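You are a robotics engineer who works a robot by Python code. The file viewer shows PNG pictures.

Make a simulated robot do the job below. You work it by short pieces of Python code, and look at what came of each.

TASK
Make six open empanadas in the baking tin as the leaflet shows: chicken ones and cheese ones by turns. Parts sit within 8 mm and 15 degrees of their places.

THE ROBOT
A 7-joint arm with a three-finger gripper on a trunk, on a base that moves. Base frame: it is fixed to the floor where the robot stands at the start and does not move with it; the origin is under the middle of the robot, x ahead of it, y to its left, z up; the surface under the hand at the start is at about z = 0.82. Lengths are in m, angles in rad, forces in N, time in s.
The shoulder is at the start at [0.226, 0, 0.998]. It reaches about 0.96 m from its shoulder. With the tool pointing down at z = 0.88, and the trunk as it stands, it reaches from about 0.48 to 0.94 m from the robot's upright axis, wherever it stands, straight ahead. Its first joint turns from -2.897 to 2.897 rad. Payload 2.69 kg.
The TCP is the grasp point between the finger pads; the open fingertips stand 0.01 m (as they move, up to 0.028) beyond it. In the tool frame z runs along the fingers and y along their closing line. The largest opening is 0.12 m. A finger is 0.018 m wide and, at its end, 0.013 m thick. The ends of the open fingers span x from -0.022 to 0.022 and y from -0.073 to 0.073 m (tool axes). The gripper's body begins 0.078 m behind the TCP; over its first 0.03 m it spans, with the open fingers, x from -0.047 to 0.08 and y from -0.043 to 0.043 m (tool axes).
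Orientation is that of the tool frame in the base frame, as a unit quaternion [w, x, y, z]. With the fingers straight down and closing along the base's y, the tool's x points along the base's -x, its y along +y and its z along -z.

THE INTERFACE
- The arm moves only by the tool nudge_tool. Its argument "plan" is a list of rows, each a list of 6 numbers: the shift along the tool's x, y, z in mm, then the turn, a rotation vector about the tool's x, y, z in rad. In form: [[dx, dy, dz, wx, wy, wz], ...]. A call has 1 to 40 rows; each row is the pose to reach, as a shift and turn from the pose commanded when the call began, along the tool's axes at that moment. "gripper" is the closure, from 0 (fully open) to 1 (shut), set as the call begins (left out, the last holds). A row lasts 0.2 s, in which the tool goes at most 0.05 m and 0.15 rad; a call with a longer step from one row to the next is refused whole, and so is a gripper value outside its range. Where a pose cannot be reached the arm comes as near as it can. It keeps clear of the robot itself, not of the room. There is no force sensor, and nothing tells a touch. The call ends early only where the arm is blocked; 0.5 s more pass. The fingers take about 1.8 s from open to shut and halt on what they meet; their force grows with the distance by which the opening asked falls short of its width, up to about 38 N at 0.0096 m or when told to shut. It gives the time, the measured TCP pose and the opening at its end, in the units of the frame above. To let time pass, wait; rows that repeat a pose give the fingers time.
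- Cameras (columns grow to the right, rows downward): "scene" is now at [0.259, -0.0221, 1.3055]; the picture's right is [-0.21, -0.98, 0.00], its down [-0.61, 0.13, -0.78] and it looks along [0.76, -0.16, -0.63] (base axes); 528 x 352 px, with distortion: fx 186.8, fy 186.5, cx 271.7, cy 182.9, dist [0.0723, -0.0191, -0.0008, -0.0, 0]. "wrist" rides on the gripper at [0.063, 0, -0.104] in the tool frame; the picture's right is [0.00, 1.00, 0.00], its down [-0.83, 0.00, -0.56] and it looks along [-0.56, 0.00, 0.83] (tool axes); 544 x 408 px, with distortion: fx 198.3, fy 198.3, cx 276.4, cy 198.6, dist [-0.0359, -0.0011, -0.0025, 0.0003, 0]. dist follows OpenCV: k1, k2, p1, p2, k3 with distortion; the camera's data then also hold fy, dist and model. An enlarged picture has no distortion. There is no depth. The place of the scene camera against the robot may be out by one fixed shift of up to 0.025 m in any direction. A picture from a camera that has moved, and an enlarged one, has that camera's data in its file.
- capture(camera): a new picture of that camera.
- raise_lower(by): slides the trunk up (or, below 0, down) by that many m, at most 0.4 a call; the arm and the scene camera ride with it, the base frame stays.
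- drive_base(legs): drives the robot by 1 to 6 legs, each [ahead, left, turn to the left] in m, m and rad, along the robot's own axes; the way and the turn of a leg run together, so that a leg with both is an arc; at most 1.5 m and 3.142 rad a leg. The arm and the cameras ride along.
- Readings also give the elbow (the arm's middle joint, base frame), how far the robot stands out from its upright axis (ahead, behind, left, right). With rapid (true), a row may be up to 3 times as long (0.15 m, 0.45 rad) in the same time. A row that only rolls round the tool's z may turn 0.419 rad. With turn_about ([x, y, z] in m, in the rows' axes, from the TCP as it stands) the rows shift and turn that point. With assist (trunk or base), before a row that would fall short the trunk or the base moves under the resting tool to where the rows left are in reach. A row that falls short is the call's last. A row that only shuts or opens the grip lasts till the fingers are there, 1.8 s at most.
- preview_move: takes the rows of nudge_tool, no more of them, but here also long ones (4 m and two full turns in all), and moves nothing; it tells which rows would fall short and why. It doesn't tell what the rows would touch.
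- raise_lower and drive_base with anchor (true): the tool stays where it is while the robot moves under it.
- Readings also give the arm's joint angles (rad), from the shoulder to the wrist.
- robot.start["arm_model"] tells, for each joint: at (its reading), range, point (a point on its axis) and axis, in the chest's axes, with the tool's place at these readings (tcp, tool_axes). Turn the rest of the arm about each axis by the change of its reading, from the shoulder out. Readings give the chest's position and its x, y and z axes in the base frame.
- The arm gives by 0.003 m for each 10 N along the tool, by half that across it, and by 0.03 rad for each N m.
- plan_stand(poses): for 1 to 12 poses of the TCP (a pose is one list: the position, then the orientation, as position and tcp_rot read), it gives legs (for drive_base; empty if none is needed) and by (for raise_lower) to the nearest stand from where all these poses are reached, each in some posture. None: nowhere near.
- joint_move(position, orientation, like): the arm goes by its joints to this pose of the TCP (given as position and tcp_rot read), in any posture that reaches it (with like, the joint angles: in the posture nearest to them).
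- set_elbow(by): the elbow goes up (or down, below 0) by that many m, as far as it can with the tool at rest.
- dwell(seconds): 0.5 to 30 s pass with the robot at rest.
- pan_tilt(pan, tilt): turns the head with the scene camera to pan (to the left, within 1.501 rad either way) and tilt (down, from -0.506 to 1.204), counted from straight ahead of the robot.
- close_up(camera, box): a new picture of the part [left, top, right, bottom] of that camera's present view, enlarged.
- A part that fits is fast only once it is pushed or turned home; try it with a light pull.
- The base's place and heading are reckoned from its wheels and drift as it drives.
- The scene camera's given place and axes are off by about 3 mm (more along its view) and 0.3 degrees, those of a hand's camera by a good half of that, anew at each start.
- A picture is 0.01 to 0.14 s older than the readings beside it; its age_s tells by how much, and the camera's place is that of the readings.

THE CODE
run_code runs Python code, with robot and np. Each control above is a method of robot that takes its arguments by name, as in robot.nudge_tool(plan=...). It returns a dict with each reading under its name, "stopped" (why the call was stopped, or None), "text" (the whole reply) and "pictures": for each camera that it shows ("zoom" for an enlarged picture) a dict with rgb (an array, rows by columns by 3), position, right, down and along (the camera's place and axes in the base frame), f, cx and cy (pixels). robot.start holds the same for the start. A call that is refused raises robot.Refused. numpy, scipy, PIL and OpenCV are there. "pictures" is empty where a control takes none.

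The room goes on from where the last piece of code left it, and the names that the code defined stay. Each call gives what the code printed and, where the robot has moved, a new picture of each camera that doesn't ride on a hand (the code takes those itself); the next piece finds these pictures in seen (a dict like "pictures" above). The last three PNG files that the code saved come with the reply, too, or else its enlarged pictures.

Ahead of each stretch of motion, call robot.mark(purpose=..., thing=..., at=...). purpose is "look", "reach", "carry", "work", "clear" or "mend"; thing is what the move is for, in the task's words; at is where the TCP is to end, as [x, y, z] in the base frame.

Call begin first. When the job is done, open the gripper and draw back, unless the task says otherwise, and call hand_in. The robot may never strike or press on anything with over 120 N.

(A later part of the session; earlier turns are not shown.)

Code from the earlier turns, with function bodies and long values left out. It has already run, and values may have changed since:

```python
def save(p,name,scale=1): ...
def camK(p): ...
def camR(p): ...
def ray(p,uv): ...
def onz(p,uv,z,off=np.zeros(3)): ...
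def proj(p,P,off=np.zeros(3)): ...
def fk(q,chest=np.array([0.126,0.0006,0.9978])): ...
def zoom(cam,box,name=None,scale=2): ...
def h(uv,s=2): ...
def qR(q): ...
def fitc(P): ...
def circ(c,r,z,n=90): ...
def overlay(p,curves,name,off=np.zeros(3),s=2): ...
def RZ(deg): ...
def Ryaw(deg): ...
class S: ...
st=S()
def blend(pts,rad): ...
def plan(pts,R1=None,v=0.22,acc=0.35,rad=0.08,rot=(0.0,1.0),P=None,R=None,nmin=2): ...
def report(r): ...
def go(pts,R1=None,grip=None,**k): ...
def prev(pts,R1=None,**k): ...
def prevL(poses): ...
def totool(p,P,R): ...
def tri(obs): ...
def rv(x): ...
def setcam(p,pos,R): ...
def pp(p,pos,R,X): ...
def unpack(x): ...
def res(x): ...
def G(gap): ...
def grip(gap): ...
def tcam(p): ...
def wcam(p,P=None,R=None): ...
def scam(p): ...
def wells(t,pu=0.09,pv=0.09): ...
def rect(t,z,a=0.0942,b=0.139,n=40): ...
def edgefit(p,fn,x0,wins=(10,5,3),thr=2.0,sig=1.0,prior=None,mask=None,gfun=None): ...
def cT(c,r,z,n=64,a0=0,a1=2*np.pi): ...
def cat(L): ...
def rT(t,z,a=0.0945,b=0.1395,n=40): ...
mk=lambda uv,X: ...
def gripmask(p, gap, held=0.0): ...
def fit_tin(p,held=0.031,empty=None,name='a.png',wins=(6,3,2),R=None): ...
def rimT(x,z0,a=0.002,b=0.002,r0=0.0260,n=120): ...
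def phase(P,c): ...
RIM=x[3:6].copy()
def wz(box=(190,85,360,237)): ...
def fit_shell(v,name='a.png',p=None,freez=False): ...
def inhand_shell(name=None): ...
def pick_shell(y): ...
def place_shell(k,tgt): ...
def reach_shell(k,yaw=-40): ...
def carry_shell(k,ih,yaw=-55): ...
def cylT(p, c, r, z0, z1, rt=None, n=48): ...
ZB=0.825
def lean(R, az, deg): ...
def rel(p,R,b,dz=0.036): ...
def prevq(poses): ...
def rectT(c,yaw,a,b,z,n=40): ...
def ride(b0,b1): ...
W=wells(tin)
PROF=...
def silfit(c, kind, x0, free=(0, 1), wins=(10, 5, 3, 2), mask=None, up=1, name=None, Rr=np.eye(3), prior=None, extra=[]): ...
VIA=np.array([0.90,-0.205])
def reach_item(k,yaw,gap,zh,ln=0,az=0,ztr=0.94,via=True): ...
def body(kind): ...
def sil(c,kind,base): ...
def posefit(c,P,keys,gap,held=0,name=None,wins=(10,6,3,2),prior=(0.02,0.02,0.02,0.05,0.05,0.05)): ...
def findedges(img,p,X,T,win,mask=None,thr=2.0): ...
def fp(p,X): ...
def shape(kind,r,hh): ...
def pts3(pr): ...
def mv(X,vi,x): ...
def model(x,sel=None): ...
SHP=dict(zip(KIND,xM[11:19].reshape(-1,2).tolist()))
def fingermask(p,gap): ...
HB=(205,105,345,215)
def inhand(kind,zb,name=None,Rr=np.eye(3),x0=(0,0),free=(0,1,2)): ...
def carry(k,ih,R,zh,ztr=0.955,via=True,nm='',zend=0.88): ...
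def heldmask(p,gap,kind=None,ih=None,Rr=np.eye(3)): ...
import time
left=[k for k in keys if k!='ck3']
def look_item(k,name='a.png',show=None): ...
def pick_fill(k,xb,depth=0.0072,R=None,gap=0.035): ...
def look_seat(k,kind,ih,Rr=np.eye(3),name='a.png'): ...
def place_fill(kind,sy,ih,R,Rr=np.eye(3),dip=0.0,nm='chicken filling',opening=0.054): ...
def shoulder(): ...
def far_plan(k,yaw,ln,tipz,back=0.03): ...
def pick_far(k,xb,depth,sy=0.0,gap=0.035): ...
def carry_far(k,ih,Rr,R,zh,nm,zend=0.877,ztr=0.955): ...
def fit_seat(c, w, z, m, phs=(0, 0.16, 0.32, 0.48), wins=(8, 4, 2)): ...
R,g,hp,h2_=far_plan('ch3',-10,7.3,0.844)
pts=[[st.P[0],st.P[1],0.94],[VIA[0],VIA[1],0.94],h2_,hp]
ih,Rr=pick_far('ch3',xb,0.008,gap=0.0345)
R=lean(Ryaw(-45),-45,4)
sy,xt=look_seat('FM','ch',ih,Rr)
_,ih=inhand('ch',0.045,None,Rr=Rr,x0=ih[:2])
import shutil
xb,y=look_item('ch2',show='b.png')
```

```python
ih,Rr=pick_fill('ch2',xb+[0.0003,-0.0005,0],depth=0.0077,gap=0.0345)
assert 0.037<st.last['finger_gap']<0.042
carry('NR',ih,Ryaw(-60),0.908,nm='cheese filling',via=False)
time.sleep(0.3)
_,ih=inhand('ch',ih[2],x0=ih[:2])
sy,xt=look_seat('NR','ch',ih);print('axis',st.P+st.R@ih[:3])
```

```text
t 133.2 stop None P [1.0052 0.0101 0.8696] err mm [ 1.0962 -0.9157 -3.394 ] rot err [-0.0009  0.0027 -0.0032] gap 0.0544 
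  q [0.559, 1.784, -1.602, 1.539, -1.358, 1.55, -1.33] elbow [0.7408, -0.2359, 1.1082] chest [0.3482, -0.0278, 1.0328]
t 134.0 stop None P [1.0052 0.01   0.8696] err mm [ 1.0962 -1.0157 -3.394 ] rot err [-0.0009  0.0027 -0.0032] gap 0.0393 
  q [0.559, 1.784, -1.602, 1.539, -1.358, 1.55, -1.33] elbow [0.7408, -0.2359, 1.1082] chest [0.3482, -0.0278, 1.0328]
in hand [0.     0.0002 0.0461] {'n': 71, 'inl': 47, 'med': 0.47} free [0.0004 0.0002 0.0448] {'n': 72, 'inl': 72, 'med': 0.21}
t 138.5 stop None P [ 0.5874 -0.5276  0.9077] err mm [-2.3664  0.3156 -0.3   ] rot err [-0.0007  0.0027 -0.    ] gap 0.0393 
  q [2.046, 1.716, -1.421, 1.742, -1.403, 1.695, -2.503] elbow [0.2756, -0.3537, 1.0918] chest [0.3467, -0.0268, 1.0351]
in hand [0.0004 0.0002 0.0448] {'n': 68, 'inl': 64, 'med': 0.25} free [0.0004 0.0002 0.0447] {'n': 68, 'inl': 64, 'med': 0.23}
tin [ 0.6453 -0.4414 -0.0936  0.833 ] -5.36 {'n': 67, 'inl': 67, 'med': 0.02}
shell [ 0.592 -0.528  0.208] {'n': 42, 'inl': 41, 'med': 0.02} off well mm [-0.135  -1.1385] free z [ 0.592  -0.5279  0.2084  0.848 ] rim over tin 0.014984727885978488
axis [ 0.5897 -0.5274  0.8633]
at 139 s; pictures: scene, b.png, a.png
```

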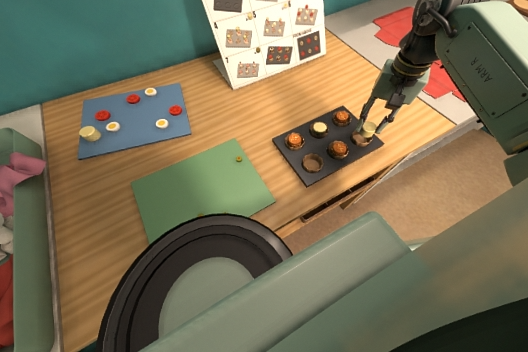

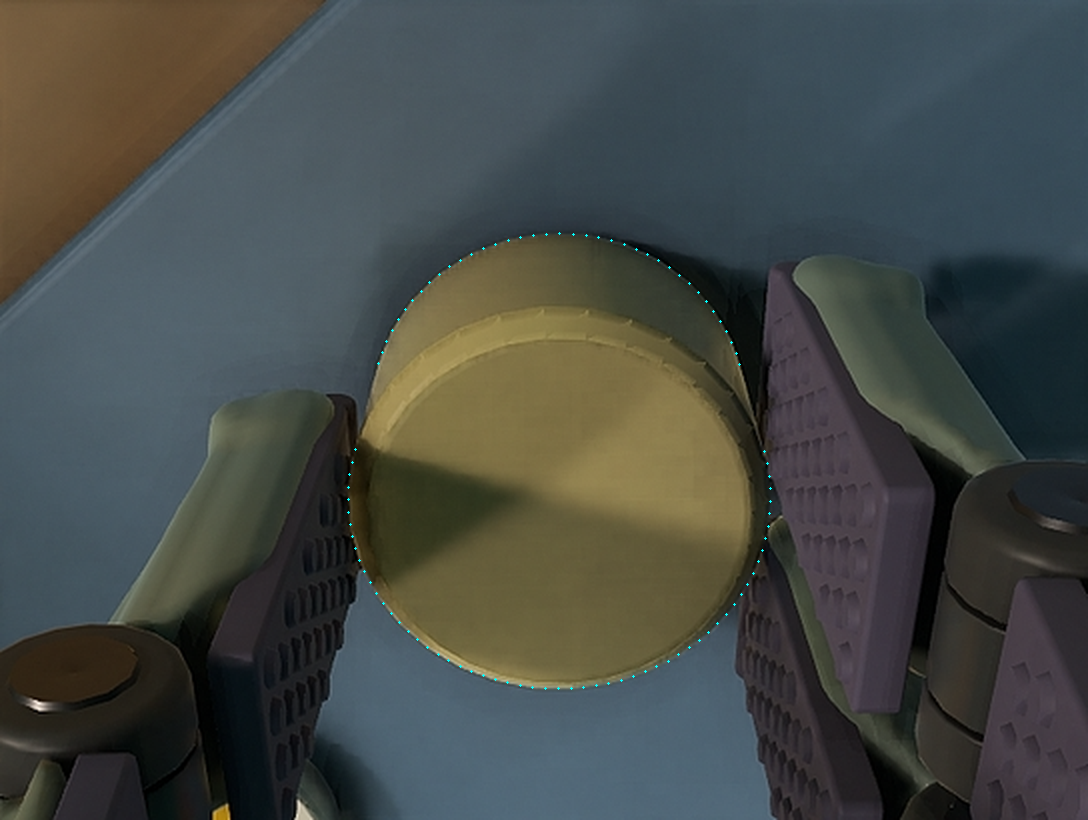

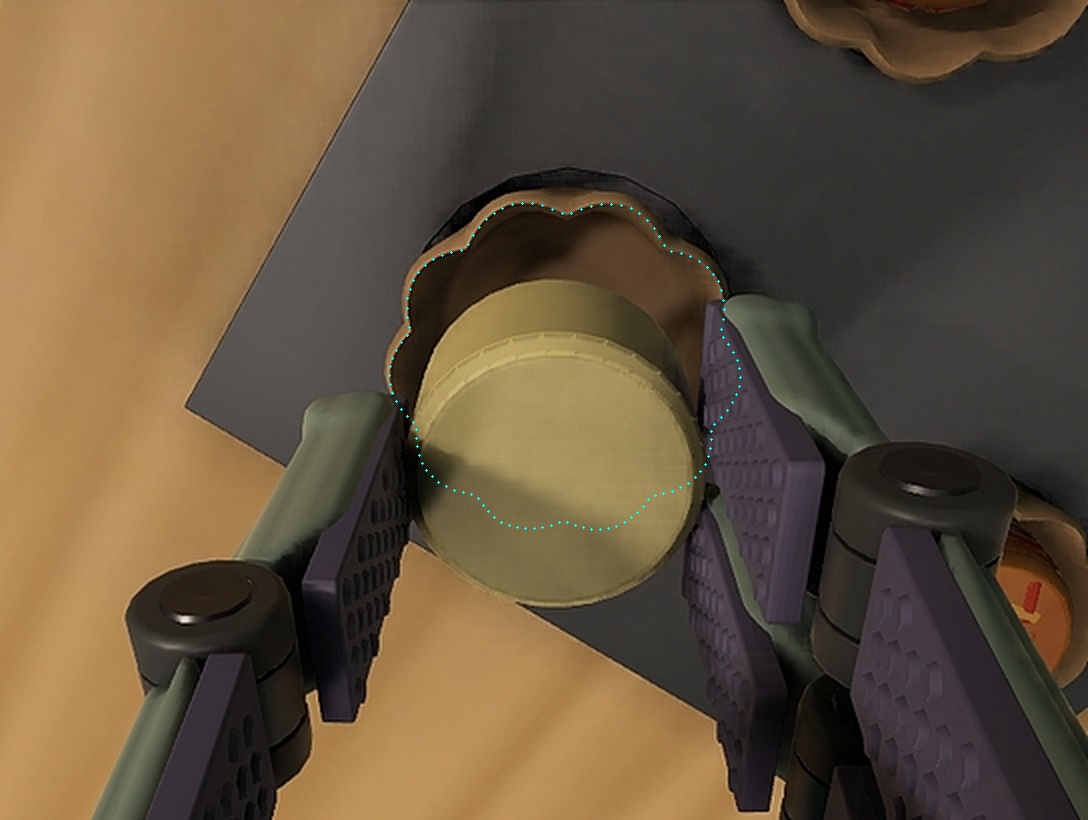

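```python
sy[0]-=0.0005;sy[3]-=0.0005
place_fill('ch',sy,ih,st.R,nm='cheese filling')
shutil.copy('a.png','d.png')
reach_item('ch1',-50,None,0.90,via=False)
xb,y=look_item('ch1',show='b.png')
```

```text
t 139.9 stop None P [ 0.5907 -0.5272  0.8767] err mm [-0.7888  1.226   0.3969] rot err [-0.0007  0.0027 -0.    ] gap 0.0393 
  q [2.044, 1.677, -1.466, 1.758, -1.449, 1.655, -2.494] elbow [0.2749, -0.3525, 1.0801] chest [0.3467, -0.0267, 1.0351]
[ 0.5904 -0.528   0.2082  0.846 ] {'n': 47, 'inl': 45, 'med': 0.17} tips above rim 0.0022983514067308475 off [1.0769 0.0108]
t 140.6 stop None P [ 0.5906 -0.5272  0.8766] err mm [-0.8888  1.226   0.2969] rot err [-0.0007  0.0027 -0.    ] gap 0.0543 
  q [2.044, 1.677, -1.466, 1.758, -1.449, 1.655, -2.494] elbow [0.2731, -0.3523, 1.0747] chest [0.3468, -0.0268, 1.0351]
settled: off shell mm [ 0.3243 -0.9964] {'n': 92, 'inl': 65, 'med': 0.52} top over rim 0.005766067357729887 {'n': 102, 'inl': 100, 'med': 0.24}
t 145.6 stop None P [1.0668 0.119  0.8994] err mm [ 0.2701 -0.2364 -0.6   ] rot err [-0.001   0.0027 -0.0054] gap 0.0543 
  q [0.18, 1.81, -1.66, 1.107, -1.318, 1.602, -1.471] elbow [0.7894, -0.1136, 1.1146] chest [0.3472, -0.0276, 1.0336]
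hand error [ 1.007  -1.2848 -0.33  ] [-0.0023  0.0058 -0.0049] {'n': 394, 'inl': 364, 'med': 0.23}
ch1 true frame [1.0656 0.119  0.825 ] {'n': 97, 'inl': 97, 'med': 0.26} free z [1.0654 0.1192 0.8258] {'n': 98, 'inl': 98, 'med': 0.17}
in my frame [1.065  0.1204 0.8253]
at 146 s; pictures: scene, d.png, b.png, a.png
```

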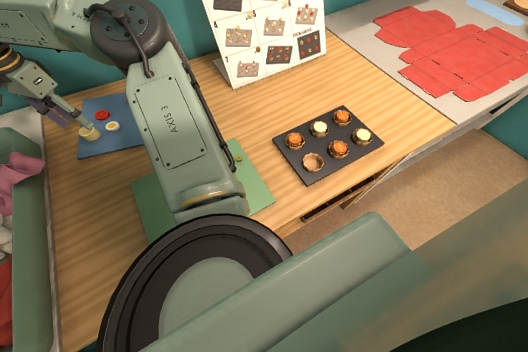

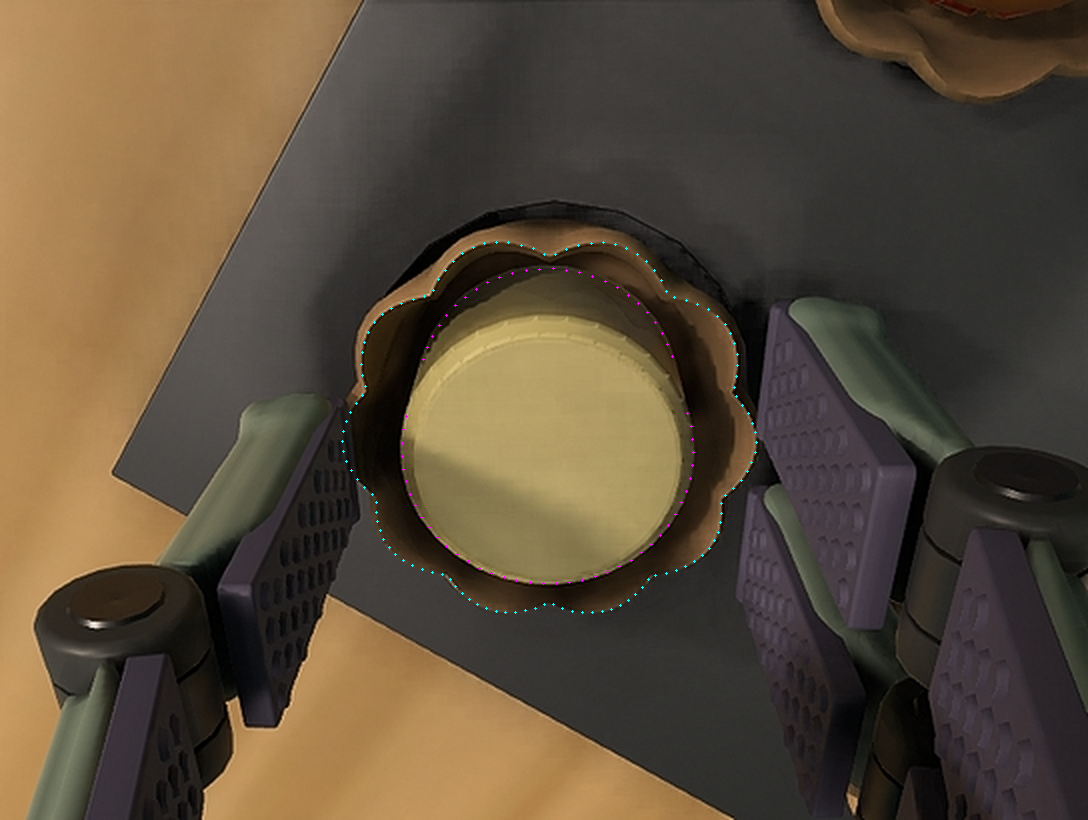

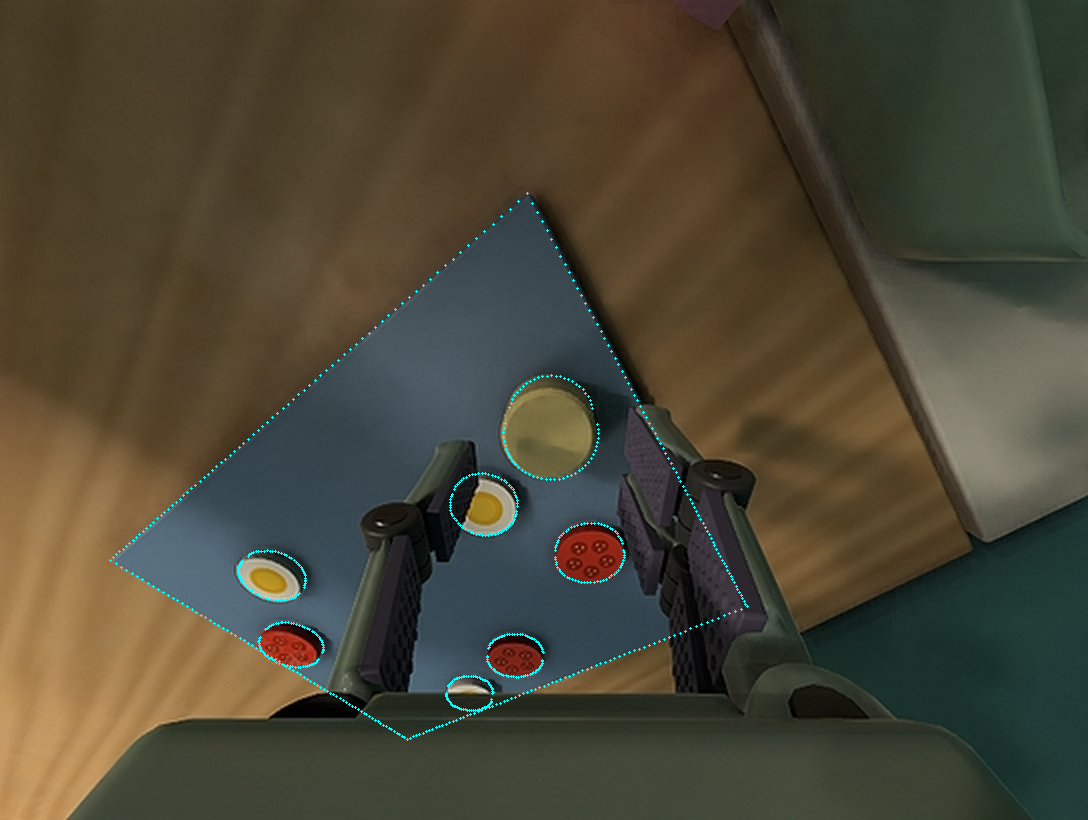

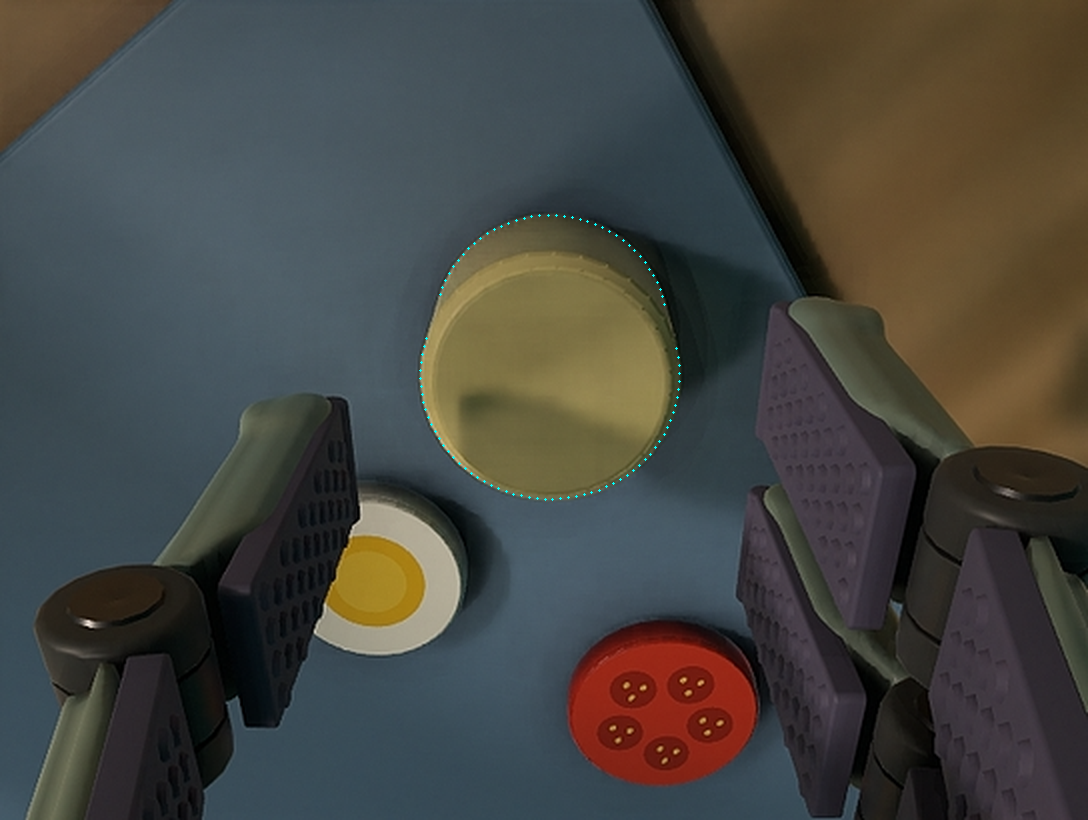

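```python
ih,Rr=pick_fill('ch1',xb+[0.0002,-0.0003,0.0007],depth=0.0075,gap=0.0345)
assert 0.037<st.last['finger_gap']<0.042
time.sleep(0.3)
pw=wcam(zoom('wrist',[30,0,520,300]));y=posefit(pw,st.P,left,0.039,held=0.024);print('board in tool z',st.P[2]+y[2]-ZB,'cheese base',ih[2])
prev([[st.P[0]-0.004,st.P[1],0.955],np.r_[W['NL'],0.955],np.r_[W['NL'],0.876]],Ryaw(-60),rad=0.11)
carry('NL',ih,Ryaw(-60),0.908,nm='cheese filling',via=False)
time.sleep(0.3)
_,ih=inhand('ch',ih[2],x0=ih[:2])
sy,xt=look_seat('NL','ch',ih);print('axis',st.P+st.R@ih[:3])
```

```text
t 146.6 stop None P [1.0667 0.1198 0.8705] err mm [ 1.5063 -0.3365 -1.8224] rot err [ 0.      0.     -0.0054] gap 0.0543 
  q [0.19, 1.775, -1.681, 1.138, -1.34, 1.56, -1.456] elbow [0.793, -0.1185, 1.1023] chest [0.3471, -0.0276, 1.0336]
t 147.4 stop None P [1.0668 0.1197 0.8705] err mm [ 1.6063 -0.4365 -1.8224] rot err [ 0.      0.     -0.0054] gap 0.0395 
  q [0.19, 1.775, -1.681, 1.138, -1.34, 1.56, -1.456] elbow [0.793, -0.1185, 1.1023] chest [0.3472, -0.0276, 1.0336]
in hand [ 0.001  -0.0001  0.0463] {'n': 70, 'inl': 51, 'med': 0.33} free [ 0.0014 -0.0001  0.0448] {'n': 72, 'inl': 72, 'med': 0.18}
hand error [ 0.8447 -1.6741 -1.6385] [-0.0035 -0.0008 -0.0039] {'n': 259, 'inl': 249, 'med': 0.23}
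board in tool z 0.045683912879504796 cheese base 0.04483948853429841
21 rows every row is in reach
t 151.7 stop None P [ 0.6045 -0.3491  0.9082] err mm [-2.31    0.2327  0.2   ] rot err [-0.0007  0.0027  0.0017] gap 0.0395 
  q [2.084, 1.569, -1.232, 2.281, -1.346, 1.831, -1.997] elbow [0.2605, -0.3493, 1.0452] chest [0.3471, -0.0276, 1.0332]
in hand [ 0.0014 -0.0001  0.0448] {'n': 72, 'inl': 72, 'med': 0.23} free [ 0.0015 -0.0001  0.0446] {'n': 72, 'inl': 72, 'med': 0.22}
tin [ 0.6445 -0.4421 -0.0975  0.8323] -5.59 {'n': 97, 'inl': 97, 'med': 0.22}
shell [ 0.608  -0.3487  0.398 ] {'n': 48, 'inl': 47, 'med': 0.21} off well mm [-0.5283 -0.4872] free z [ 0.608  -0.3488  0.3985  0.8465] rim over tin 0.014154645760253937
axis [ 0.606  -0.3481  0.8634]
at 152 s; pictures: scene, b.png, a.png
```

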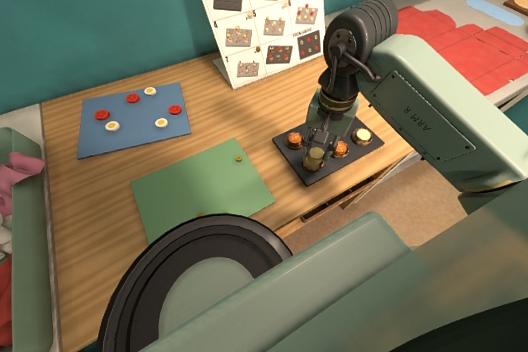

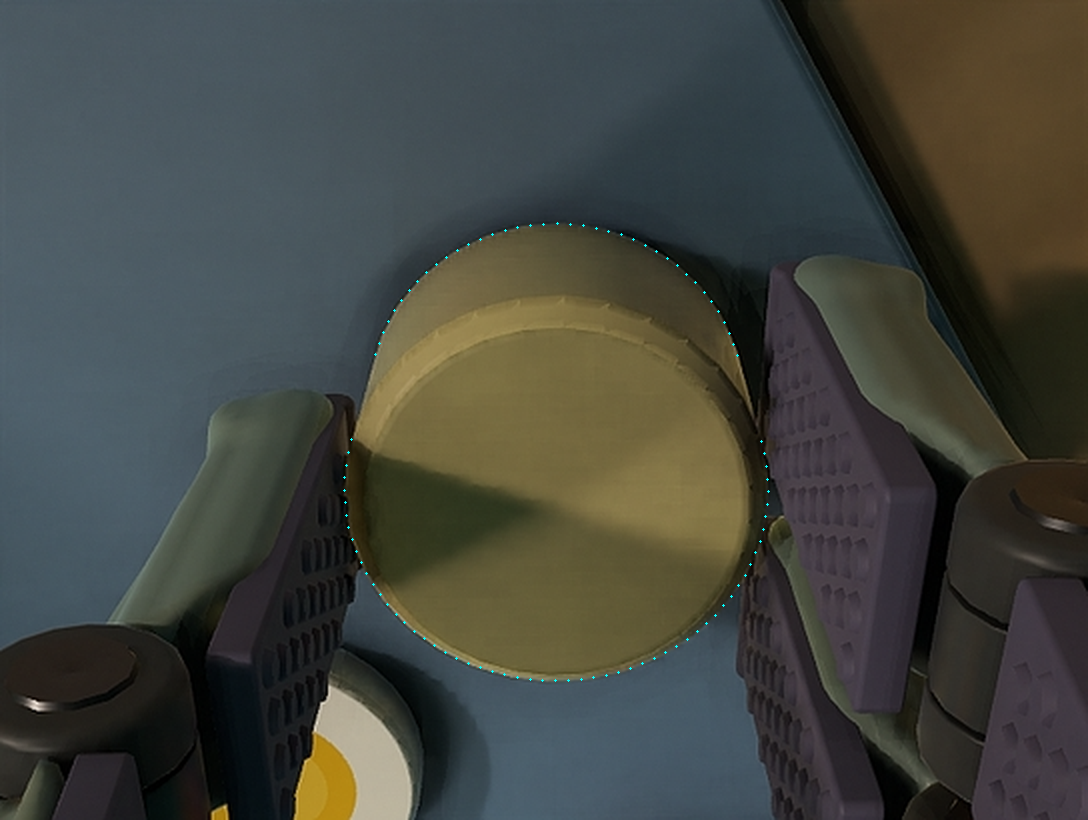

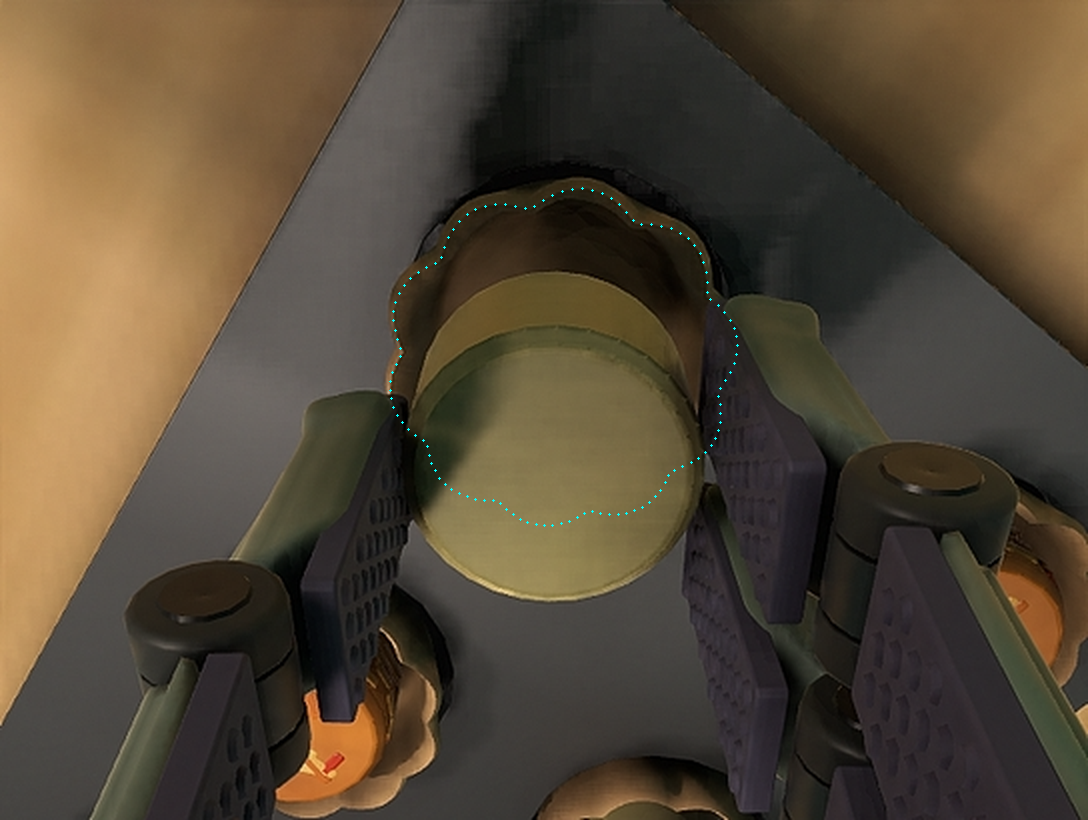

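```python
sy[0]-=0.0008;sy[3]-=0.0008
place_fill('ch',sy,ih,st.R,nm='cheese filling',opening=0.050)
shutil.copy('a.png','d.png')
st.P=st.P+[0.0003,-0.0007,-0.0005]
reach_item('eg2',-60,None,0.882,via=False,ztr=0.935)
xb,y=look_item('eg2',show='b.png')
```

```text
t 152.9 stop None P [ 0.6072 -0.3501  0.8777] err mm [-0.7861 -0.2143  2.4046] rot err [0.001  0.0017 0.0017] gap 0.0395 
  q [2.082, 1.499, -1.293, 2.304, -1.436, 1.827, -1.993] elbow [0.2586, -0.3484, 1.0158] chest [0.3477, -0.0279, 1.0325]
[ 0.6061 -0.3495  0.4006  0.845 ] {'n': 57, 'inl': 57, 'med': 0.17} tips above rim 0.002277548594564749 off [1.0644 0.863 ]
t 153.7 stop None P [ 0.6073 -0.3487  0.8764] err mm [-0.6861  1.1857  1.1046] rot err [-0.0007  0.0027 -0.0072] gap 0.0496 
  q [2.084, 1.499, -1.293, 2.304, -1.436, 1.827, -1.986] elbow [0.2578, -0.3502, 1.0163] chest [0.3477, -0.028, 1.0323]
settled: off shell mm [-1.4528 -1.0748] {'n': 54, 'inl': 38, 'med': 0.54} top over rim 0.005274540512025139 {'n': 55, 'inl': 39, 'med': 0.59}
t 157.4 stop None P [ 1.0002 -0.0625  0.8822] err mm [0.6953 0.004  0.2   ] rot err [ 0.0003  0.0045 -0.0072] gap 0.0496 
  q [0.705, 1.791, -1.583, 1.56, -1.347, 1.564, -1.361] elbow [0.7092, -0.2766, 1.1148] chest [0.3465, -0.0273, 1.0335]
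hand error [ 1.1884 -0.7283 -1.0006] [-0.0103  0.0042 -0.0121] {'n': 386, 'inl': 369, 'med': 0.25}
eg2 true frame [ 0.9996 -0.0628  0.825 ] {'n': 91, 'inl': 81, 'med': 0.31} free z [ 0.9995 -0.0625  0.8257] {'n': 91, 'inl': 81, 'med': 0.26}
in my frame [ 0.9987 -0.0615  0.826 ]
at 157 s; pictures: scene, d.png, b.png, a.png
```

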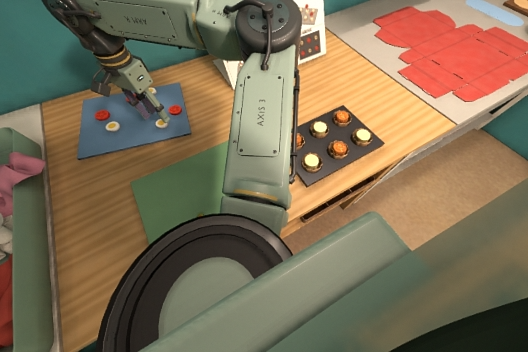

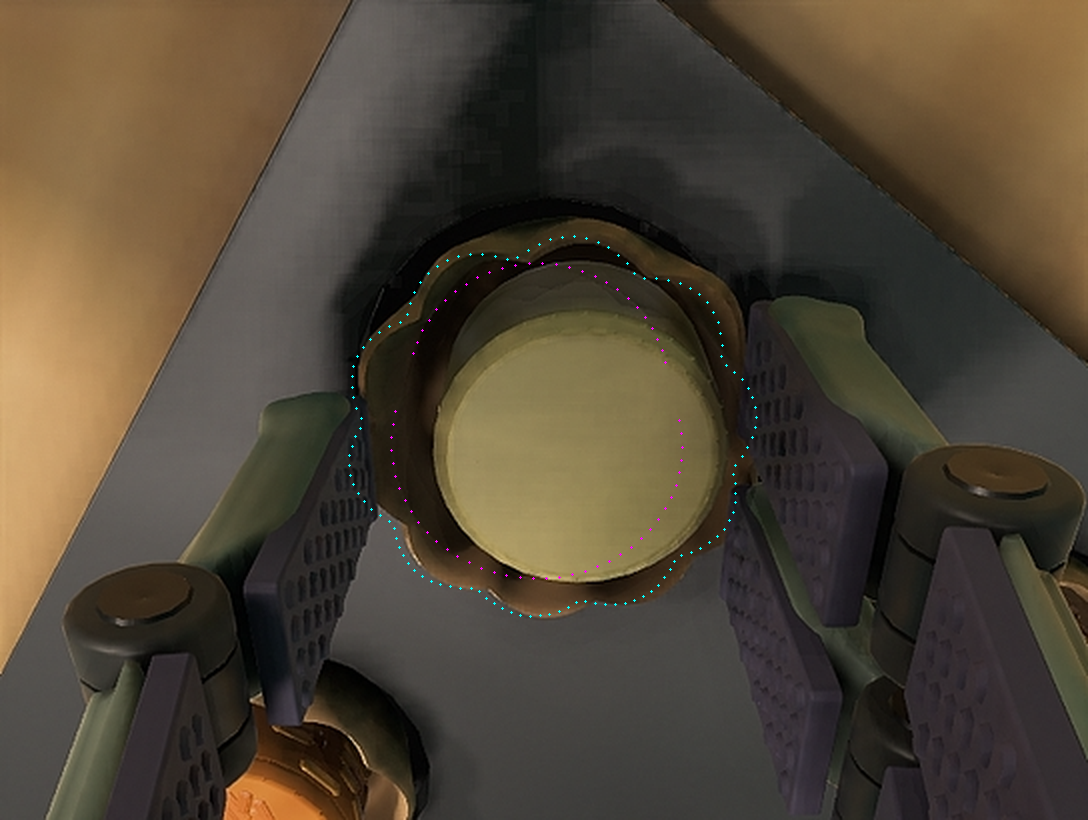

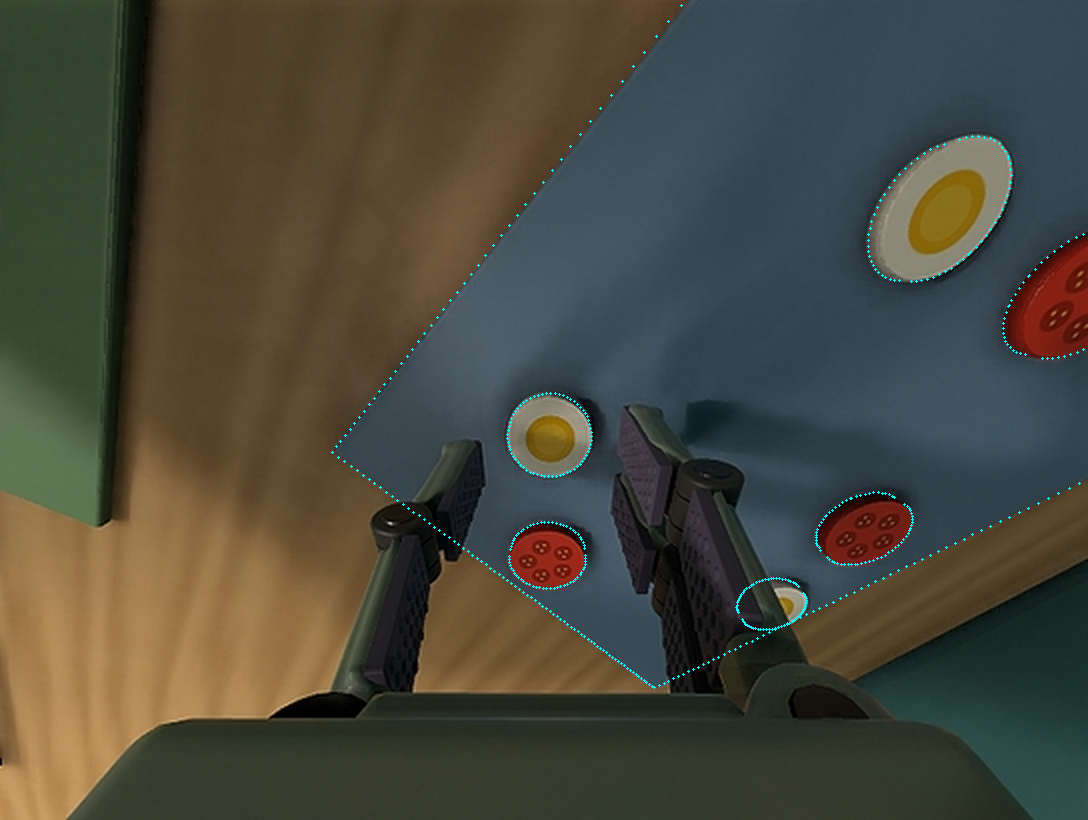

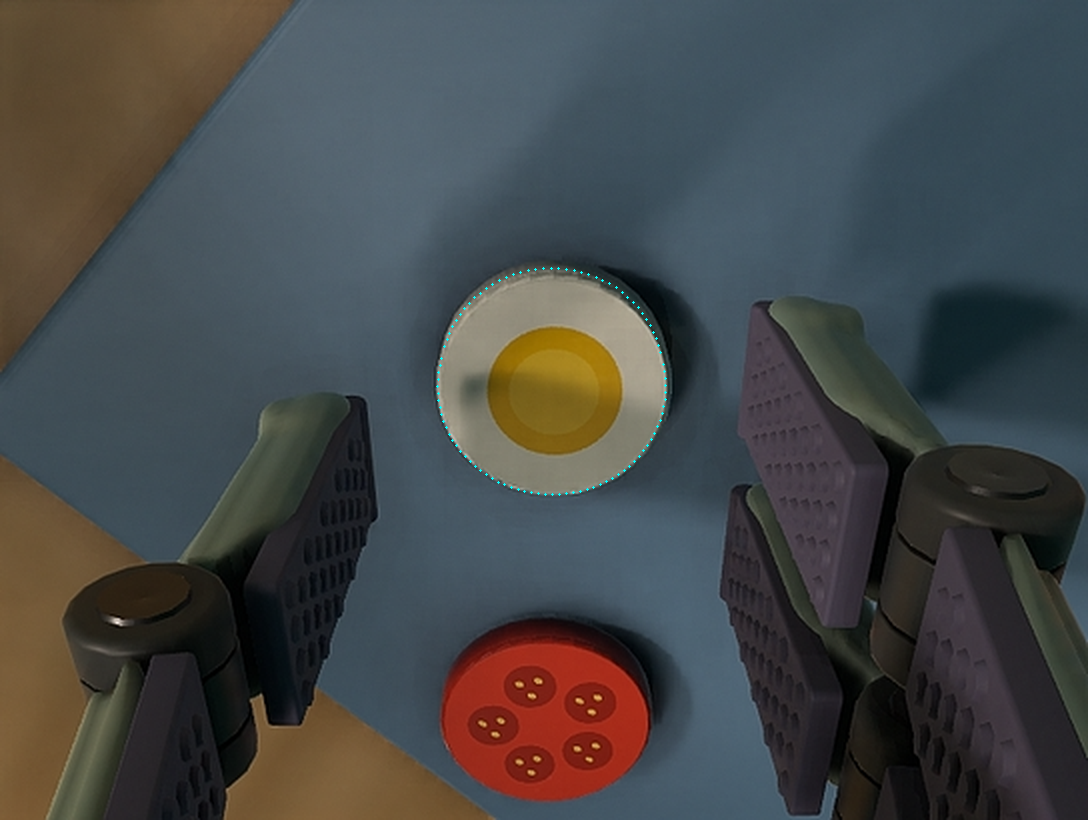

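```python
SHP['eg']=[0.018,0.0083];PROF['eg']=[(0.0163,0),(0.0176,0.002),(0.018,0.004),(0.0176,0.0065),(0.0168,0.0083)]
def pick_slice(k,xb,clear=0.0018,gap=0.0315,R=None):
    R=st.R if R is None else R
    t=np.r_[xb[:2],xb[2]+clear]-R[:,2]*0.028
    go([[t[0],t[1],st.P[2]-0.009],t],R,v=0.07,acc=0.13);time.sleep(0.3)
    g0=st.last['finger_gap']
    pw=wcam(zoom('wrist',[30,0,520,300]));y=posefit(pw,st.P,left,g0);tz=st.P[2]+y[2]-ZB-0.028;print('tips over board',tz)
    save(wz(HB),'c.png',2)
    assert tz<0.0045
    r=grip(gap);left.remove(k);time.sleep(0.3)
    b=st.R.T@(xb-st.P)
    x,y=inhand(k[:2],0.028+tz,'b.png',x0=(b[0],0));return x,y
ih,ih2=pick_slice('eg2',xb+[0.0002,-0.0002,0.0004])
kS=zoom('scene',[118,90,206,149],'kS.png')
```

```text
t 158.7 stop None P [ 0.9985 -0.0632  0.856 ] err mm [-0.3602 -1.5391 -0.2045] rot err [-0.0007  0.0027 -0.0072] gap 0.0496 
  q [0.709, 1.761, -1.613, 1.58, -1.379, 1.529, -1.349] elbow [0.708, -0.2775, 1.0993] chest [0.3465, -0.0274, 1.0335]
hand error [ 0.2283 -0.9485 -0.1094] [-0.0087  0.0044 -0.0128] {'n': 332, 'inl': 304, 'med': 0.27}
tips over board 0.0030950686893025624
t 159.4 stop None P [ 0.9985 -0.0632  0.8559] err mm [-0.3602 -1.5391 -0.3045] rot err [-0.0007  0.0027 -0.0072] gap 0.035 
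  q [0.709, 1.761, -1.613, 1.58, -1.379, 1.529, -1.351] elbow [0.708, -0.2775, 1.0993] chest [0.3465, -0.0273, 1.0335]
in hand [-0.0005 -0.0003  0.0311] {'n': 61, 'inl': 53, 'med': 0.53} free [-0.0008 -0.0003  0.0317] {'n': 64, 'inl': 55, 'med': 0.47}
at 159 s; pictures: scene, c.png, b.png, kS.png
```

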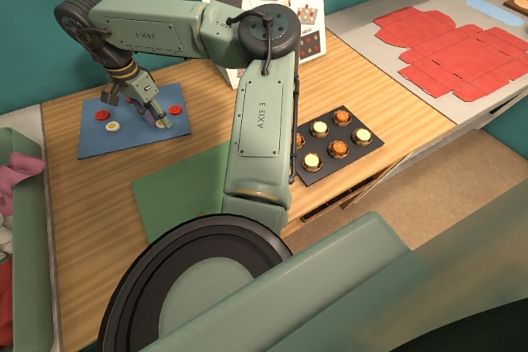

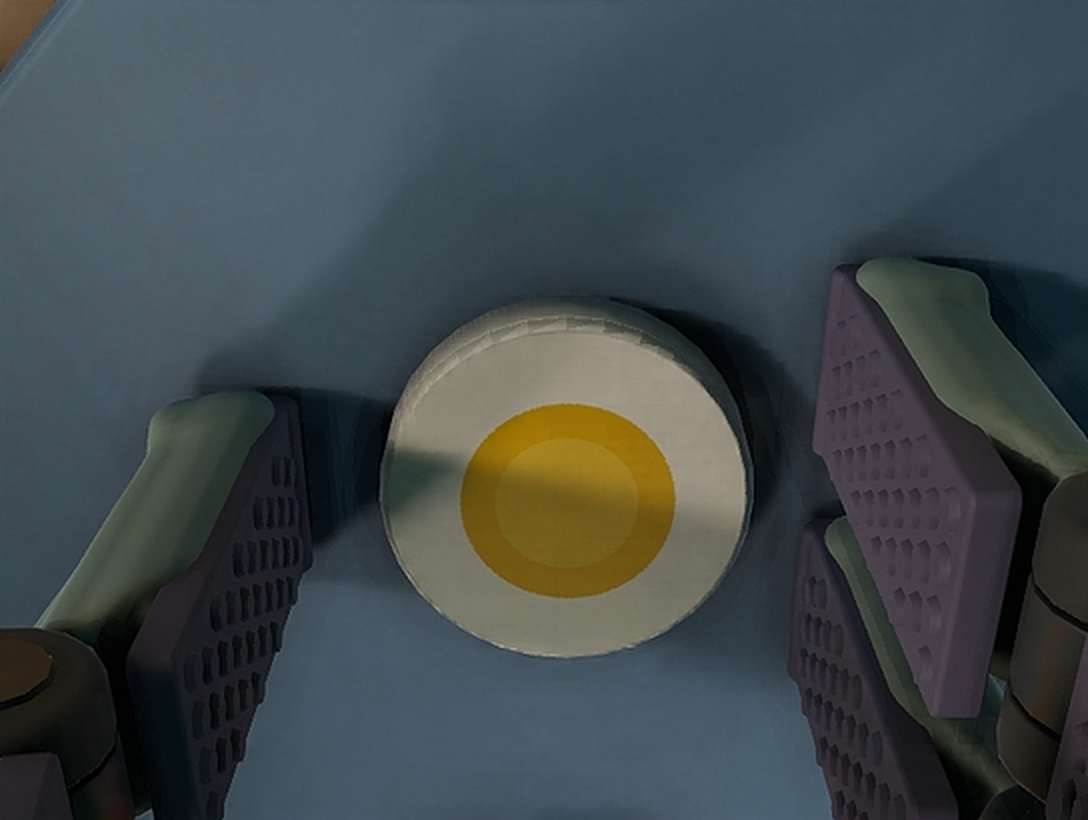

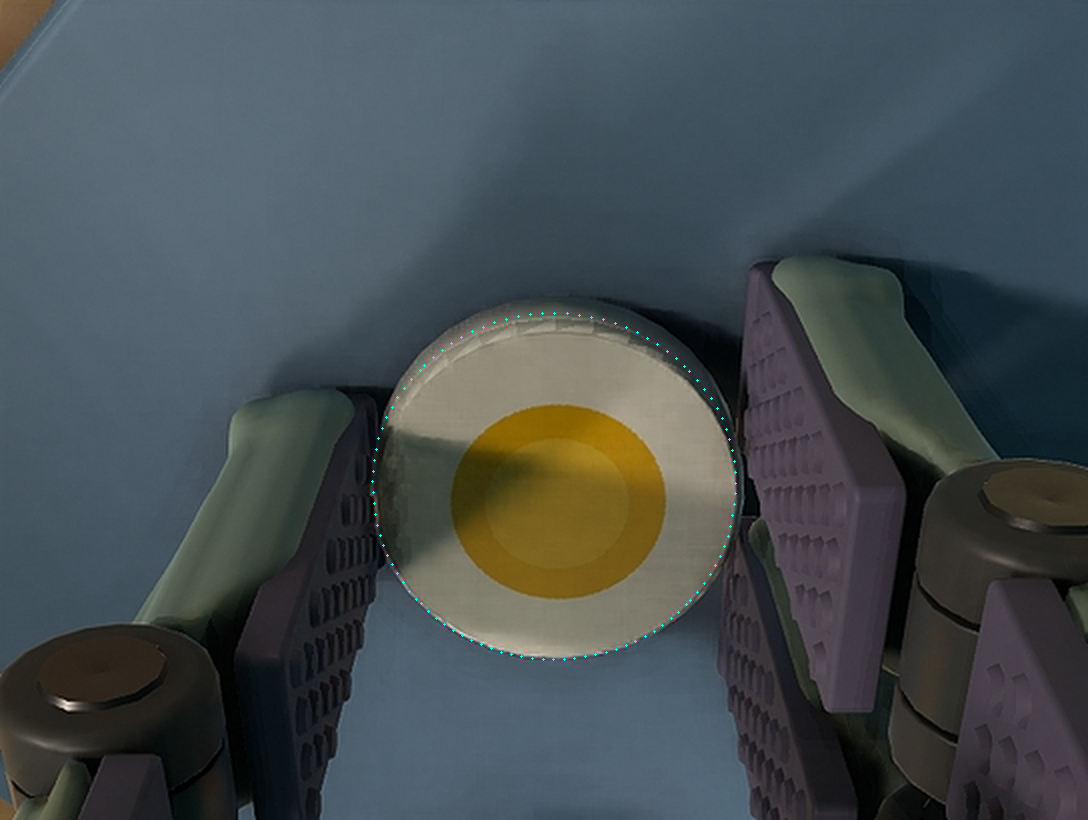

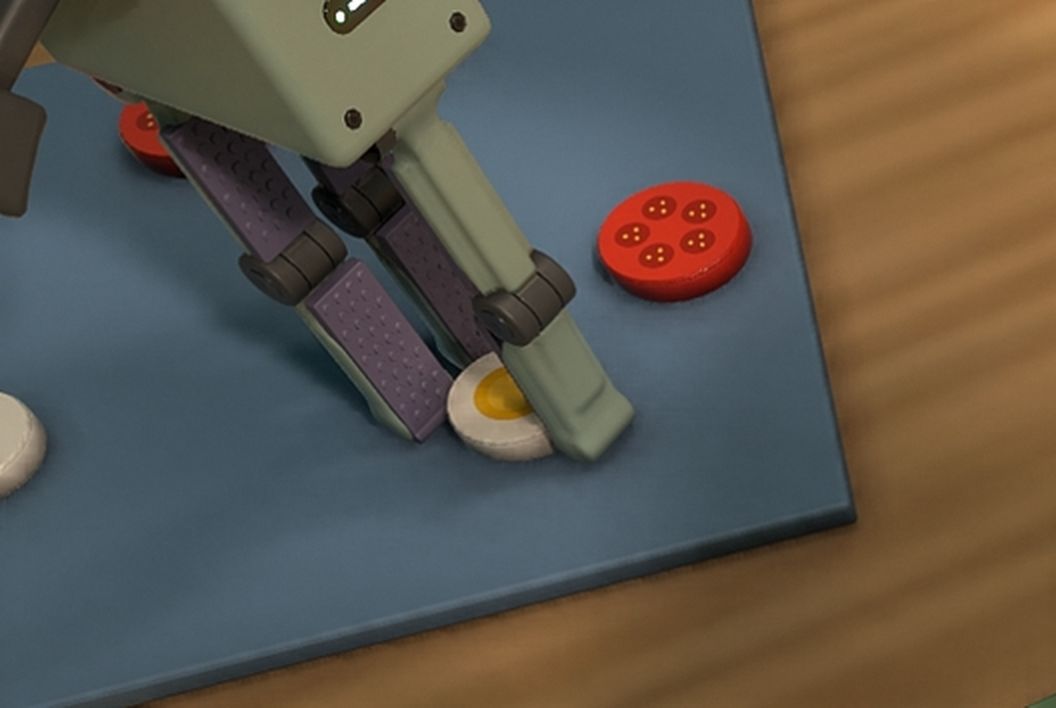

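```python
SHP['eg']=[0.0179,0.0085];PROF['eg']=[(0.017,0),(0.0179,0.001),(0.0179,0.0075),(0.017,0.0085)]
def yolk(c,ztop,x0=(0,0),name=None,free=False):
    fn=lambda y:cT(y[:2],0.0102,y[2] if free else ztop)
    y,i=edgefit(c,fn,np.r_[x0,ztop] if free else np.array(x0,float),wins=(14,6,3,2),gfun=lambda a,b:np.abs((a[...,0]-a[...,2])-(b[...,0]-b[...,2])))
    if name: overlay(c,[fn(y)[0]],name)
    return y,i
t=tcam(wz(HB));print(yolk(t,0.0305-0.0085),yolk(t,0.022,free=True))
zb=0.0306;yk,_=yolk(t,zb-0.0085);ih=np.r_[yk,zb]
def look_top(k,kind,ih,under,name='a.png',Rr=np.eye(3)):
    sy,xt=look_seat(k,kind,ih,Rr,name='b.png')
    gap=st.last['finger_gap'];p=wz();c=wcam(p);m=heldmask(p,gap,kind,ih,Rr)
    hh=SHP[under][1];top=sy[3]+0.0053
    # the filling's upper edge on the camera's side
    r,dz=(0.0177,0.0) if under=='ck' else (0.018,0.0)
    y,i=edgefit(c,lambda y:cT(y,r,top-dz),sy[:2],wins=(8,4,2),mask=m,thr=1.0);print('filling top',y,i,'off shell mm',(y-sy[:2])*1000)
    overlay(c,[rimT(sy,sy[3],*RIM)[0],cT(y,r,top)[0]],name);return sy,np.r_[y,top],xt
carry('FR',ih,Ryaw(-60),0.903,nm='egg slice',via=False,ztr=0.945,zend=0.883)
time.sleep(0.3);print(yolk(tcam(wz(HB)),zb-0.0085,ih[:2]))
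sy,ft,xt=look_top('FR','eg',ih,'ck');print('axis',st.P+st.R@ih[:3],'well',wells(xt[:3])['FR'])
```

```text
(array([0.0007, 0.0001]), {'n': 64, 'inl': 64, 'med': 0.24}) (array([0.001 , 0.0001, 0.0214]), {'n': 64, 'inl': 64, 'med': 0.01})
t 163.3 stop None P [ 0.6765 -0.5361  0.9029] err mm [-3.0907  0.0933 -0.1   ] rot err [-0.0007  0.0027 -0.0072] gap 0.035 
  q [1.803, 1.684, -1.419, 1.58, -1.456, 1.723, -2.421] elbow [0.3514, -0.3876, 1.0785] chest [0.3464, -0.0273, 1.0335]
(array([0.0006, 0.0001]), {'n': 64, 'inl': 64, 'med': 0.24})
tin [ 0.644  -0.4415 -0.0885  0.832 ] -5.07 {'n': 88, 'inl': 88, 'med': 0.03}
shell [ 0.681  -0.5342  0.527 ] {'n': 41, 'inl': 41, 'med': 0.04} off well mm [0.1245 0.8397] free z [ 0.681  -0.5343  0.5276  0.8465] rim over tin 0.014514352693294597
filling top [ 0.6817 -0.5322] {'n': 23, 'inl': 20, 'med': 0.36} off shell mm [0.7098 2.0578]
axis [ 0.6794 -0.5356  0.8724] well [ 0.6809 -0.5351]
at 163 s; pictures: scene, b.png, a.png
```

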